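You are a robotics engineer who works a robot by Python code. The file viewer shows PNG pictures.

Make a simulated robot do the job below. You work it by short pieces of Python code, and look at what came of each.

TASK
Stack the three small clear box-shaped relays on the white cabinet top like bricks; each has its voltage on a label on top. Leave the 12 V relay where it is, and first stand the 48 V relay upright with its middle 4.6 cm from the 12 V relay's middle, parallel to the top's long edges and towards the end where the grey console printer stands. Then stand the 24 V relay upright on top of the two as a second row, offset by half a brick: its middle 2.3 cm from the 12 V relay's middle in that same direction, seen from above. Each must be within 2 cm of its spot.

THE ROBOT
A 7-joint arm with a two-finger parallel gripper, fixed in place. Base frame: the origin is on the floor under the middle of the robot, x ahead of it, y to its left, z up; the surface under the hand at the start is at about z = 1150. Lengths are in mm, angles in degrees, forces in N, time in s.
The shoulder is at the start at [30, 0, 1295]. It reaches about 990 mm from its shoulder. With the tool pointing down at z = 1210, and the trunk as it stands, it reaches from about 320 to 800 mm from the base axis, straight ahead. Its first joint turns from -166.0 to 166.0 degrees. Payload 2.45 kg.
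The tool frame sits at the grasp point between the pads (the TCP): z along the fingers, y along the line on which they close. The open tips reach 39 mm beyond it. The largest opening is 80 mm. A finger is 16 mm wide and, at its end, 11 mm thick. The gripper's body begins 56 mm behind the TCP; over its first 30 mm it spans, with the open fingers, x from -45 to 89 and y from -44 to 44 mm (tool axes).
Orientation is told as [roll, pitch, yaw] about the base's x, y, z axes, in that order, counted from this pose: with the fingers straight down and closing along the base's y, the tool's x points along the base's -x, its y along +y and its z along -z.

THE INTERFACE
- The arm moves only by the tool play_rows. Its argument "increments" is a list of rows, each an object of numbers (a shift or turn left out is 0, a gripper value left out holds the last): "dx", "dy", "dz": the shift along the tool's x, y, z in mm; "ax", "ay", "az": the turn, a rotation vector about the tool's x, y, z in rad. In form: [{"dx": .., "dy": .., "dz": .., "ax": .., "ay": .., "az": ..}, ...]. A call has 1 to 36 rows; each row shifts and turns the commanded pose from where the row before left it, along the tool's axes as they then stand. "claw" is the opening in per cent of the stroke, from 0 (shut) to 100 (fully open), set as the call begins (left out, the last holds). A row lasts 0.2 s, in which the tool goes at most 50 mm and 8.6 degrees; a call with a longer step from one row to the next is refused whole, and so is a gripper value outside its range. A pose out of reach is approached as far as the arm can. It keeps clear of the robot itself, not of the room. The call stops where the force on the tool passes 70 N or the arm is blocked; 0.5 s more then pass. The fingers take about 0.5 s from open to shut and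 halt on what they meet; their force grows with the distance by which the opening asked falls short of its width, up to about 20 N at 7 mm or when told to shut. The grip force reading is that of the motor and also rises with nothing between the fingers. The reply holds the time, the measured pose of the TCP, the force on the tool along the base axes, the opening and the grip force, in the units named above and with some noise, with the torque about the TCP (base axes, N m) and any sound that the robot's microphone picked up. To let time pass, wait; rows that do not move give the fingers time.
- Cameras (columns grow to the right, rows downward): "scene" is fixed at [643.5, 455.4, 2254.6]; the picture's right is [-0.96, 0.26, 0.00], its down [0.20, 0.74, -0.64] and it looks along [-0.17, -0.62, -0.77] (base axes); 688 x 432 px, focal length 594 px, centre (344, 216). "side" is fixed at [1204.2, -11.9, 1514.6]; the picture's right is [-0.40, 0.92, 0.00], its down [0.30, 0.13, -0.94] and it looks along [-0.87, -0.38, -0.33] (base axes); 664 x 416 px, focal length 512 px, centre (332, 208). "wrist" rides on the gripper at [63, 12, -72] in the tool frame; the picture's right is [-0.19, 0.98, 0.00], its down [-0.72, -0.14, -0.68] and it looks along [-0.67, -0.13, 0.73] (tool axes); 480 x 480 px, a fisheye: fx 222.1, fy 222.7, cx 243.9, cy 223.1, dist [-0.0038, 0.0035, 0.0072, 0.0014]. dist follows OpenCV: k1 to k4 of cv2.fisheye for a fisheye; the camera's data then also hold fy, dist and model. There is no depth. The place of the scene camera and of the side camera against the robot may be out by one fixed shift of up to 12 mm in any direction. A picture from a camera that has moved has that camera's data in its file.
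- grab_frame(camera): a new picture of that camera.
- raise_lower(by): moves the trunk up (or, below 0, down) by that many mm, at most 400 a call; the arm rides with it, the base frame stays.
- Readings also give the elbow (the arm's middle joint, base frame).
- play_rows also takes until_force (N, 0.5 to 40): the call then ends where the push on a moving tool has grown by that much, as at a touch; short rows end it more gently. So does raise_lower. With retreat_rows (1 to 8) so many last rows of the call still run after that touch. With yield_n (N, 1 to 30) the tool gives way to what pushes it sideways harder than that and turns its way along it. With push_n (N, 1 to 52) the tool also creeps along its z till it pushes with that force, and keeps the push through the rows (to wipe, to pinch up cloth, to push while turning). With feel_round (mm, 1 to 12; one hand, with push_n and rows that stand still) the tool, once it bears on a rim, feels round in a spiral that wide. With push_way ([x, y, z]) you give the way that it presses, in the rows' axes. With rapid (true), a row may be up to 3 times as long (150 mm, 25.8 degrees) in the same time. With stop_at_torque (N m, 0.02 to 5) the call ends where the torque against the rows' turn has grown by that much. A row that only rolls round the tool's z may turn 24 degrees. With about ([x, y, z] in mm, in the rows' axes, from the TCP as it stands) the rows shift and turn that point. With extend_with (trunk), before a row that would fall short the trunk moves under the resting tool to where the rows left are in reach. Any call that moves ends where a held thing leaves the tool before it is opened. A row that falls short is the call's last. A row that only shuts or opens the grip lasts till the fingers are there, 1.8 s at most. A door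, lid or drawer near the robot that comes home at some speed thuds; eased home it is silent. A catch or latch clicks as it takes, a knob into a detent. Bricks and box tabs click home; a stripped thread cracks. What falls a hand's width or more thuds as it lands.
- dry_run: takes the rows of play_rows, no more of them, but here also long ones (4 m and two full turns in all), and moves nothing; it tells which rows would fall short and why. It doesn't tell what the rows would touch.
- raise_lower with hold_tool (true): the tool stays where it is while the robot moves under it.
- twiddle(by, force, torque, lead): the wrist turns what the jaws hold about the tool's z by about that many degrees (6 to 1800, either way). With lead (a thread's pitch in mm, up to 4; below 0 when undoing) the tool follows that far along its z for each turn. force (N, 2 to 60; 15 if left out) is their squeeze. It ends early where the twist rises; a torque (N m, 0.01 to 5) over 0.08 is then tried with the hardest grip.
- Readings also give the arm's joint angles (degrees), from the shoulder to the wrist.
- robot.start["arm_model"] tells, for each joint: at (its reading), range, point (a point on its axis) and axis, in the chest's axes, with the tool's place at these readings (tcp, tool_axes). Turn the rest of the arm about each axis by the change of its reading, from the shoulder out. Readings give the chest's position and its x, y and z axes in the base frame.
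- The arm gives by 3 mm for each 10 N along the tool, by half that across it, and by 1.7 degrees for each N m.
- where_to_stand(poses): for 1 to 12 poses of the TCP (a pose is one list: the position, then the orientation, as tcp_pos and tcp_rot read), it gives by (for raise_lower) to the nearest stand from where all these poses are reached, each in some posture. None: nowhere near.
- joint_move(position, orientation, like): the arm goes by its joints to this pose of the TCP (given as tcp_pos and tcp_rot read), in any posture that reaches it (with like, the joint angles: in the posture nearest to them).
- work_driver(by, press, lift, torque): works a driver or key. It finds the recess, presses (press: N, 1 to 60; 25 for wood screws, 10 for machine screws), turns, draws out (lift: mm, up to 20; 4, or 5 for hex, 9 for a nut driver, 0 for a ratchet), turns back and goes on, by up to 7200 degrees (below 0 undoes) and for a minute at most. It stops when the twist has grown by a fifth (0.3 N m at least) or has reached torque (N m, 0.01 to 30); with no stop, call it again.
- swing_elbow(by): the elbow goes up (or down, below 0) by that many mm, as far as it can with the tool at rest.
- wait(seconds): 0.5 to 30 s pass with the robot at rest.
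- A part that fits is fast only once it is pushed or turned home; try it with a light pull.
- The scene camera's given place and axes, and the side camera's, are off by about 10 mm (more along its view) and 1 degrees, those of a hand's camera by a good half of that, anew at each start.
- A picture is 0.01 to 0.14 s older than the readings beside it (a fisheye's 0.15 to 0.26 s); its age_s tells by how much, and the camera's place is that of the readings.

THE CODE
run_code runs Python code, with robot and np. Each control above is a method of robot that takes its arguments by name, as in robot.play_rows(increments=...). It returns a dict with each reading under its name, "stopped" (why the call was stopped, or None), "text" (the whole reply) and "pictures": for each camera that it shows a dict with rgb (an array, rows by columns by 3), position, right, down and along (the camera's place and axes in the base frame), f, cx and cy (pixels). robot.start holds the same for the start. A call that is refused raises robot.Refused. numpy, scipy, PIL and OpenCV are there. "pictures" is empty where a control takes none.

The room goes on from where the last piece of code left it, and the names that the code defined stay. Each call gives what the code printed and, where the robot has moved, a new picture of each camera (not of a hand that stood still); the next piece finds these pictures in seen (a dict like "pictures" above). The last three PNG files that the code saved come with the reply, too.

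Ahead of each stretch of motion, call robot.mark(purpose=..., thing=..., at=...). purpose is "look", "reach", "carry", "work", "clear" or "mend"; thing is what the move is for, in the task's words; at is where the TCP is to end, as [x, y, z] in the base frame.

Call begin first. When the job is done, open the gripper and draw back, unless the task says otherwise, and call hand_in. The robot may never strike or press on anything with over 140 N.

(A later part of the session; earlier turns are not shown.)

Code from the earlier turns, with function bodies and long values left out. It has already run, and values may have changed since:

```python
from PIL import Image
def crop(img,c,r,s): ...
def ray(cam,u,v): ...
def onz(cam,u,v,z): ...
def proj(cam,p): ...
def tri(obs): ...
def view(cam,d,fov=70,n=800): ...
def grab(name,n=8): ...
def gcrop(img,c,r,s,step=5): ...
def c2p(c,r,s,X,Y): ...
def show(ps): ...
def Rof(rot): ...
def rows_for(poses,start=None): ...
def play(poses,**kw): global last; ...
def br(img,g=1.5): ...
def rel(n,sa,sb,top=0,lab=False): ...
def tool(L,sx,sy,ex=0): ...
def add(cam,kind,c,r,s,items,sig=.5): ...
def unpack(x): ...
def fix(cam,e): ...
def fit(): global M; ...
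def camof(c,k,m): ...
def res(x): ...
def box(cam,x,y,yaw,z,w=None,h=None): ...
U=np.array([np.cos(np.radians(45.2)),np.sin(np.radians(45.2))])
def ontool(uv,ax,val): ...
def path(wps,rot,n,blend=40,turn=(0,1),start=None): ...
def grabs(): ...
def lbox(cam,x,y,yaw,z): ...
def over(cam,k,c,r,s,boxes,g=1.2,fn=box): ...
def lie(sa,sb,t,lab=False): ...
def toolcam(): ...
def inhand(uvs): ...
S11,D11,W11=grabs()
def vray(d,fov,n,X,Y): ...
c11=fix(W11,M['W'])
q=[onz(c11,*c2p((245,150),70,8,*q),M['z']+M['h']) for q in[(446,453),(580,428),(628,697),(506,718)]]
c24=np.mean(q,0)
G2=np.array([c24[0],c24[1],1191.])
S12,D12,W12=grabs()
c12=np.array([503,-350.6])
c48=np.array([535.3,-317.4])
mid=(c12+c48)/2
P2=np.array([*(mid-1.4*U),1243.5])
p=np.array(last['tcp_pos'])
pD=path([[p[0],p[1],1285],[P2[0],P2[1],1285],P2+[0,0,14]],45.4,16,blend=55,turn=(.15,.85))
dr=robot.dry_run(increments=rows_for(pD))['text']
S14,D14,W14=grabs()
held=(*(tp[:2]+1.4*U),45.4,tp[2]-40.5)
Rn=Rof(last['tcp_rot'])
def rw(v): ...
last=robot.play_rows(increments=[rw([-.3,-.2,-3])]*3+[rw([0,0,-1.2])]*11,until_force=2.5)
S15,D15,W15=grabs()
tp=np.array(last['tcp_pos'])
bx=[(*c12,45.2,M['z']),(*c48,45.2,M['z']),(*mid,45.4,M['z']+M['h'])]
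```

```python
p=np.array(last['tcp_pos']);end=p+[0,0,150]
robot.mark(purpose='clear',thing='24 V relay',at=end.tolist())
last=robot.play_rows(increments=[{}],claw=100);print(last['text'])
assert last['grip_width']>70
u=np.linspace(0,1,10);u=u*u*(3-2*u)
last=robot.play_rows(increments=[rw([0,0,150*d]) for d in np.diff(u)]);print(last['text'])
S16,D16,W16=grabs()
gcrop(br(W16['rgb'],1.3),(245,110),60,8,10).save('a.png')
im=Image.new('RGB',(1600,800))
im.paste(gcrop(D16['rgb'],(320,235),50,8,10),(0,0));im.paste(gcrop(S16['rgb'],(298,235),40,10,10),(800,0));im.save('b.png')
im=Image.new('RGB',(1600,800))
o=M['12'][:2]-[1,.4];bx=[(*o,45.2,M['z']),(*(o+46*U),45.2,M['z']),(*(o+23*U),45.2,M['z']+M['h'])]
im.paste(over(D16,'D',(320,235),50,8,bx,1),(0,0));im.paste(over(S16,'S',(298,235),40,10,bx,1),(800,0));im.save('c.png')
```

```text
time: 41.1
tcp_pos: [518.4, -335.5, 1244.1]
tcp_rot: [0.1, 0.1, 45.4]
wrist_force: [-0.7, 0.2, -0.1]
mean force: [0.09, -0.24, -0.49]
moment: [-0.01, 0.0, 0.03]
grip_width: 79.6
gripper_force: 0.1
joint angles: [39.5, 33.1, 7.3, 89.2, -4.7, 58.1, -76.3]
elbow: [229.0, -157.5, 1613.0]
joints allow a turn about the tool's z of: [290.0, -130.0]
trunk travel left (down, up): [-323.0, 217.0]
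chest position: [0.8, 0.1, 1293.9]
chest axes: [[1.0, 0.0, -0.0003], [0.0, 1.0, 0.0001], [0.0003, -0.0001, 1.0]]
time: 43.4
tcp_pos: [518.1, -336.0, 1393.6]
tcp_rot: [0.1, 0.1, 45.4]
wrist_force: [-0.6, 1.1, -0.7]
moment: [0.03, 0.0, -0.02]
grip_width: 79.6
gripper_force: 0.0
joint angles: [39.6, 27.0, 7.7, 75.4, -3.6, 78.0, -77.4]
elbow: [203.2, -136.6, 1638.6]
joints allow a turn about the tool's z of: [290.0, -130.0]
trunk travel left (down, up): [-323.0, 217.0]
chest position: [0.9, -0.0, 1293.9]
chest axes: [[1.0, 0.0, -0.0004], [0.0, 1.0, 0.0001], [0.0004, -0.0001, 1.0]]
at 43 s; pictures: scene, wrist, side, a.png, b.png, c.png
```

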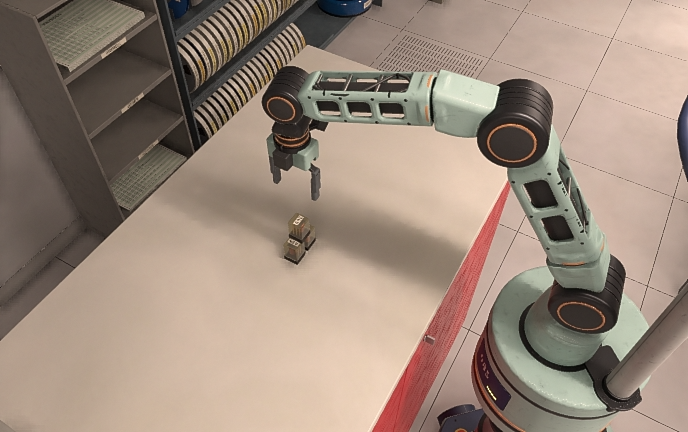

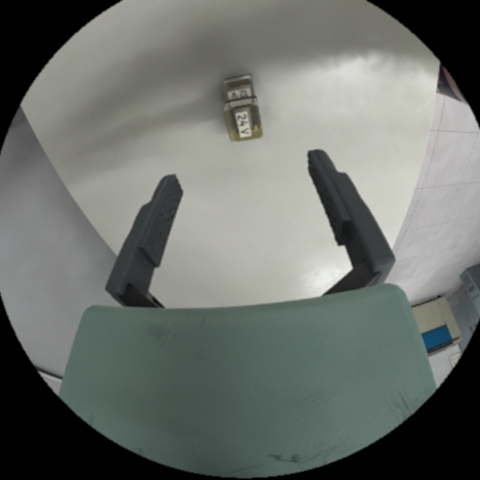

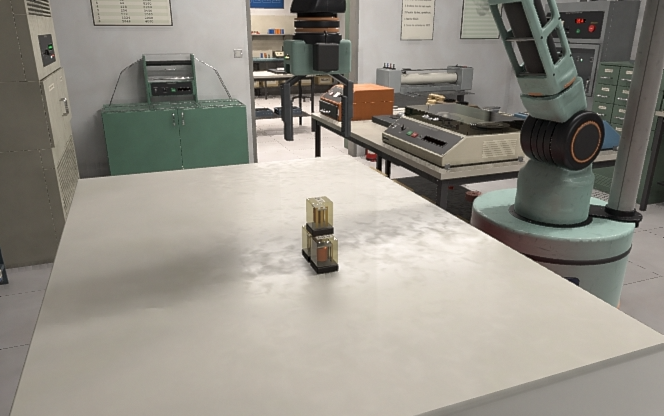

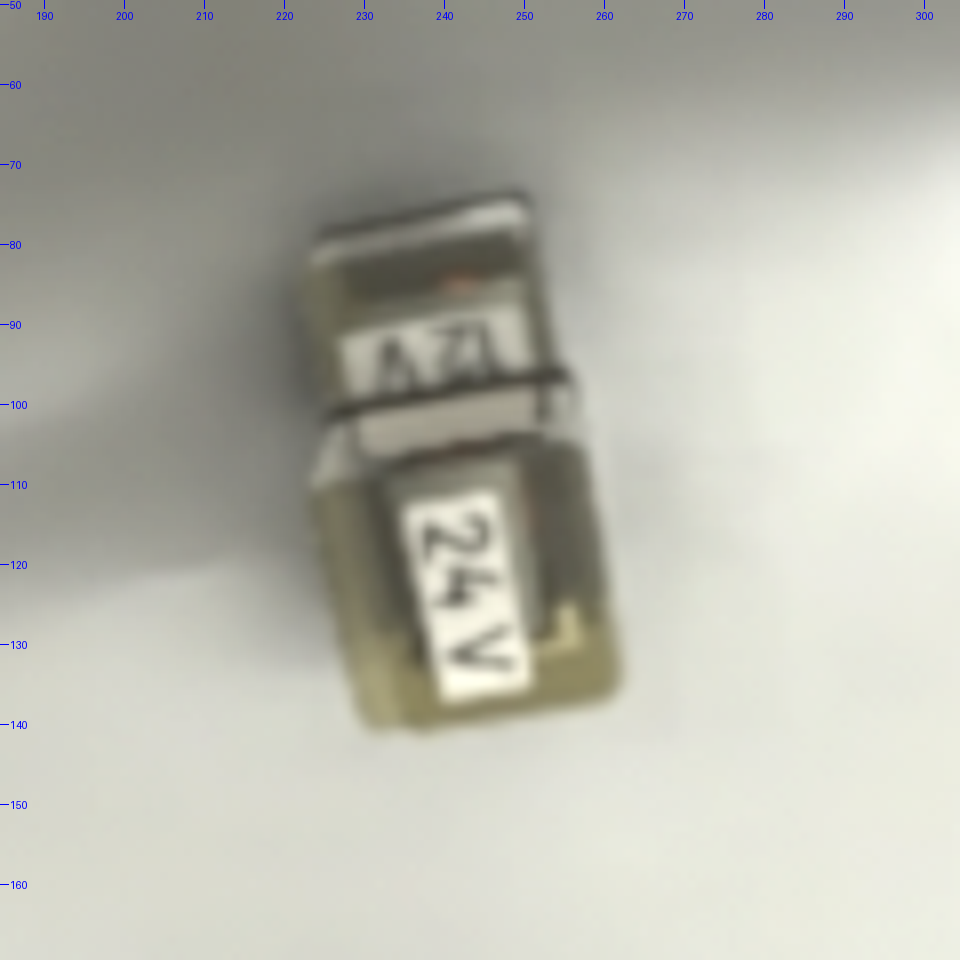

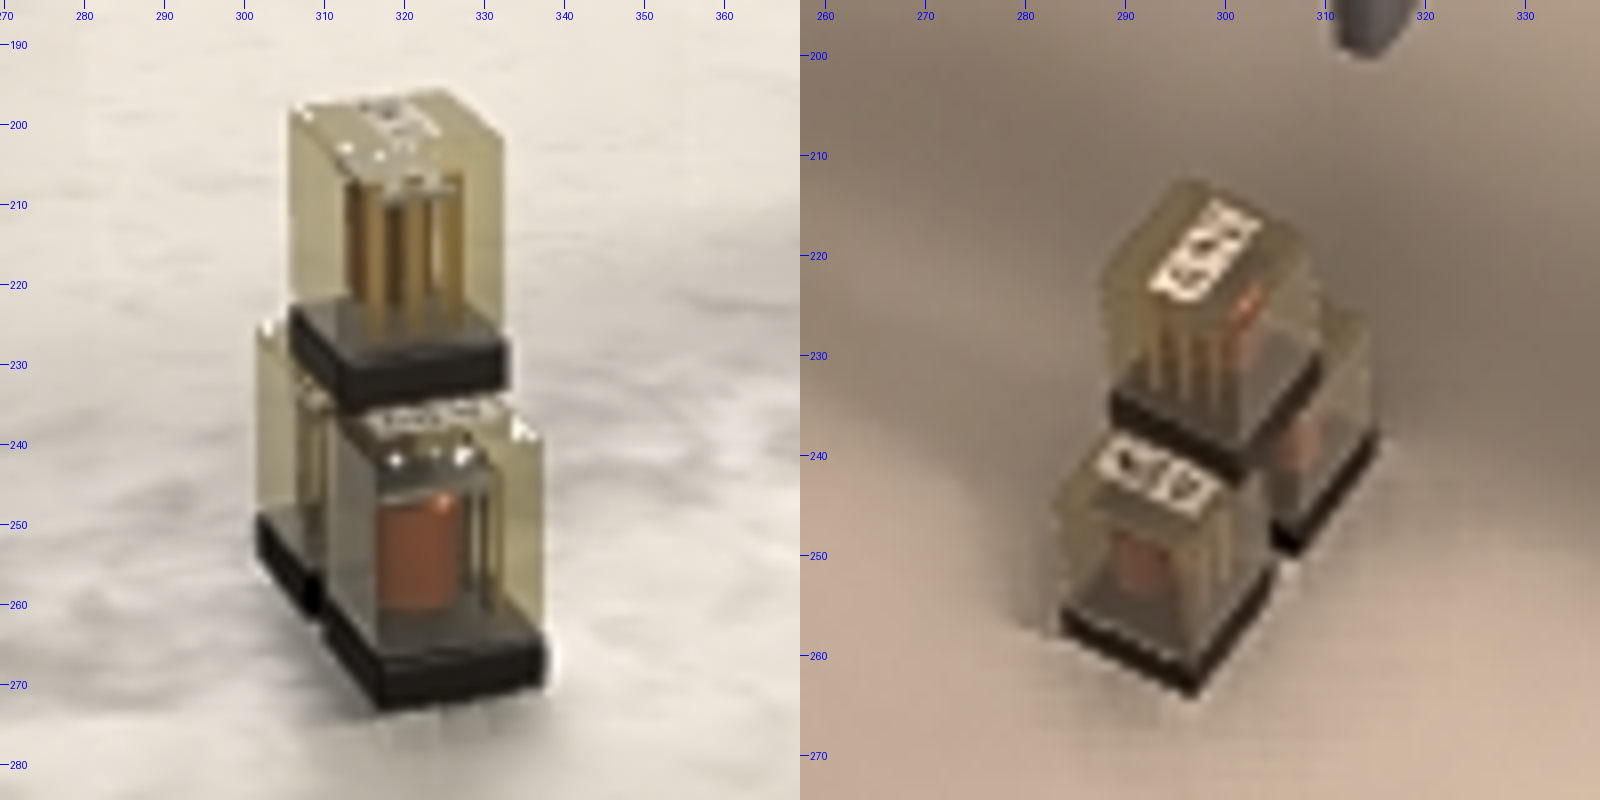

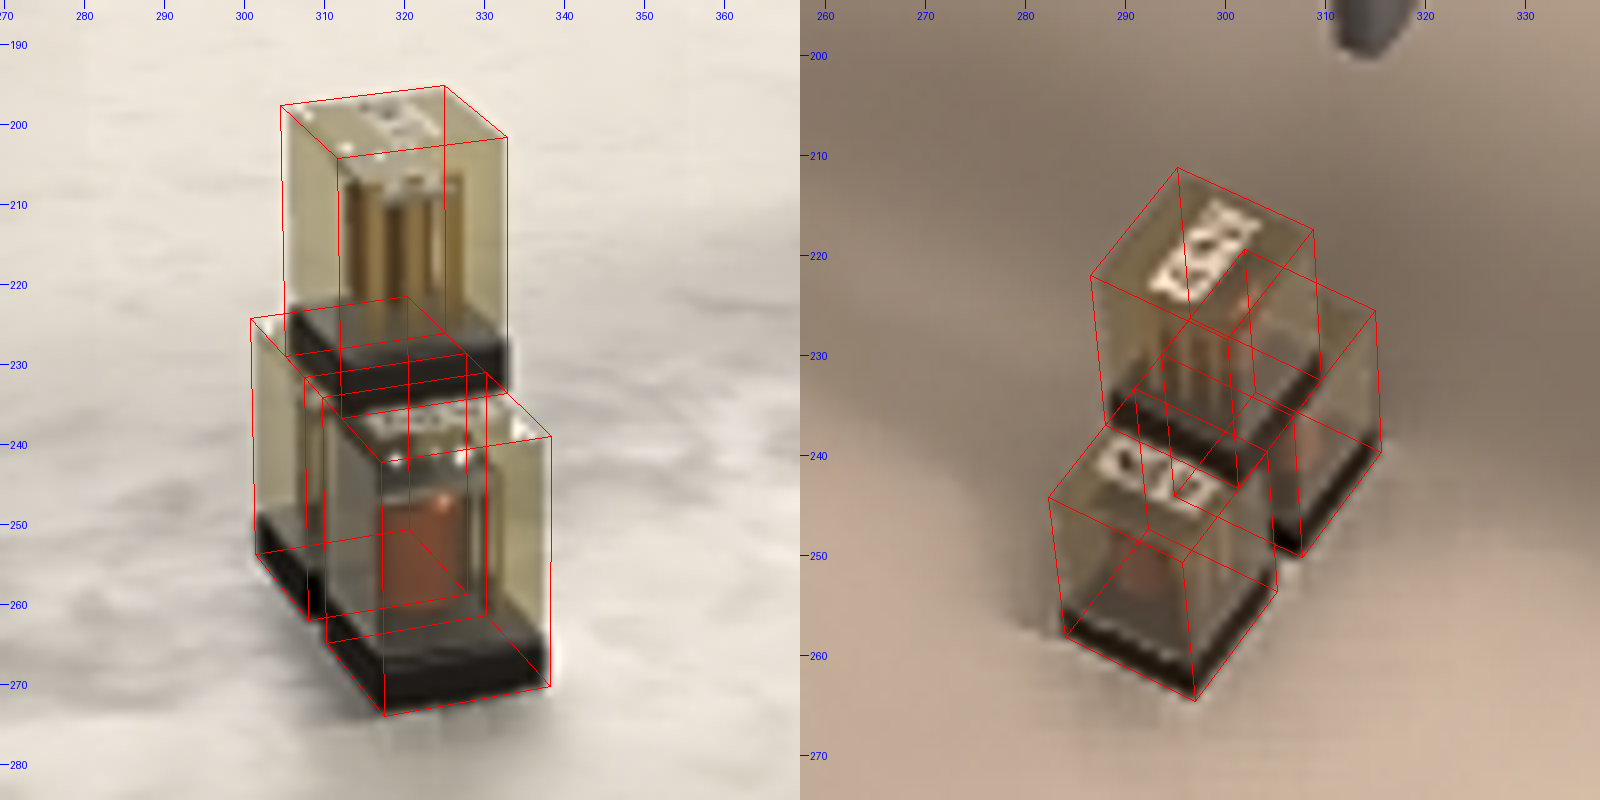

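Request:
hand_in()

```text
Handed in.
```

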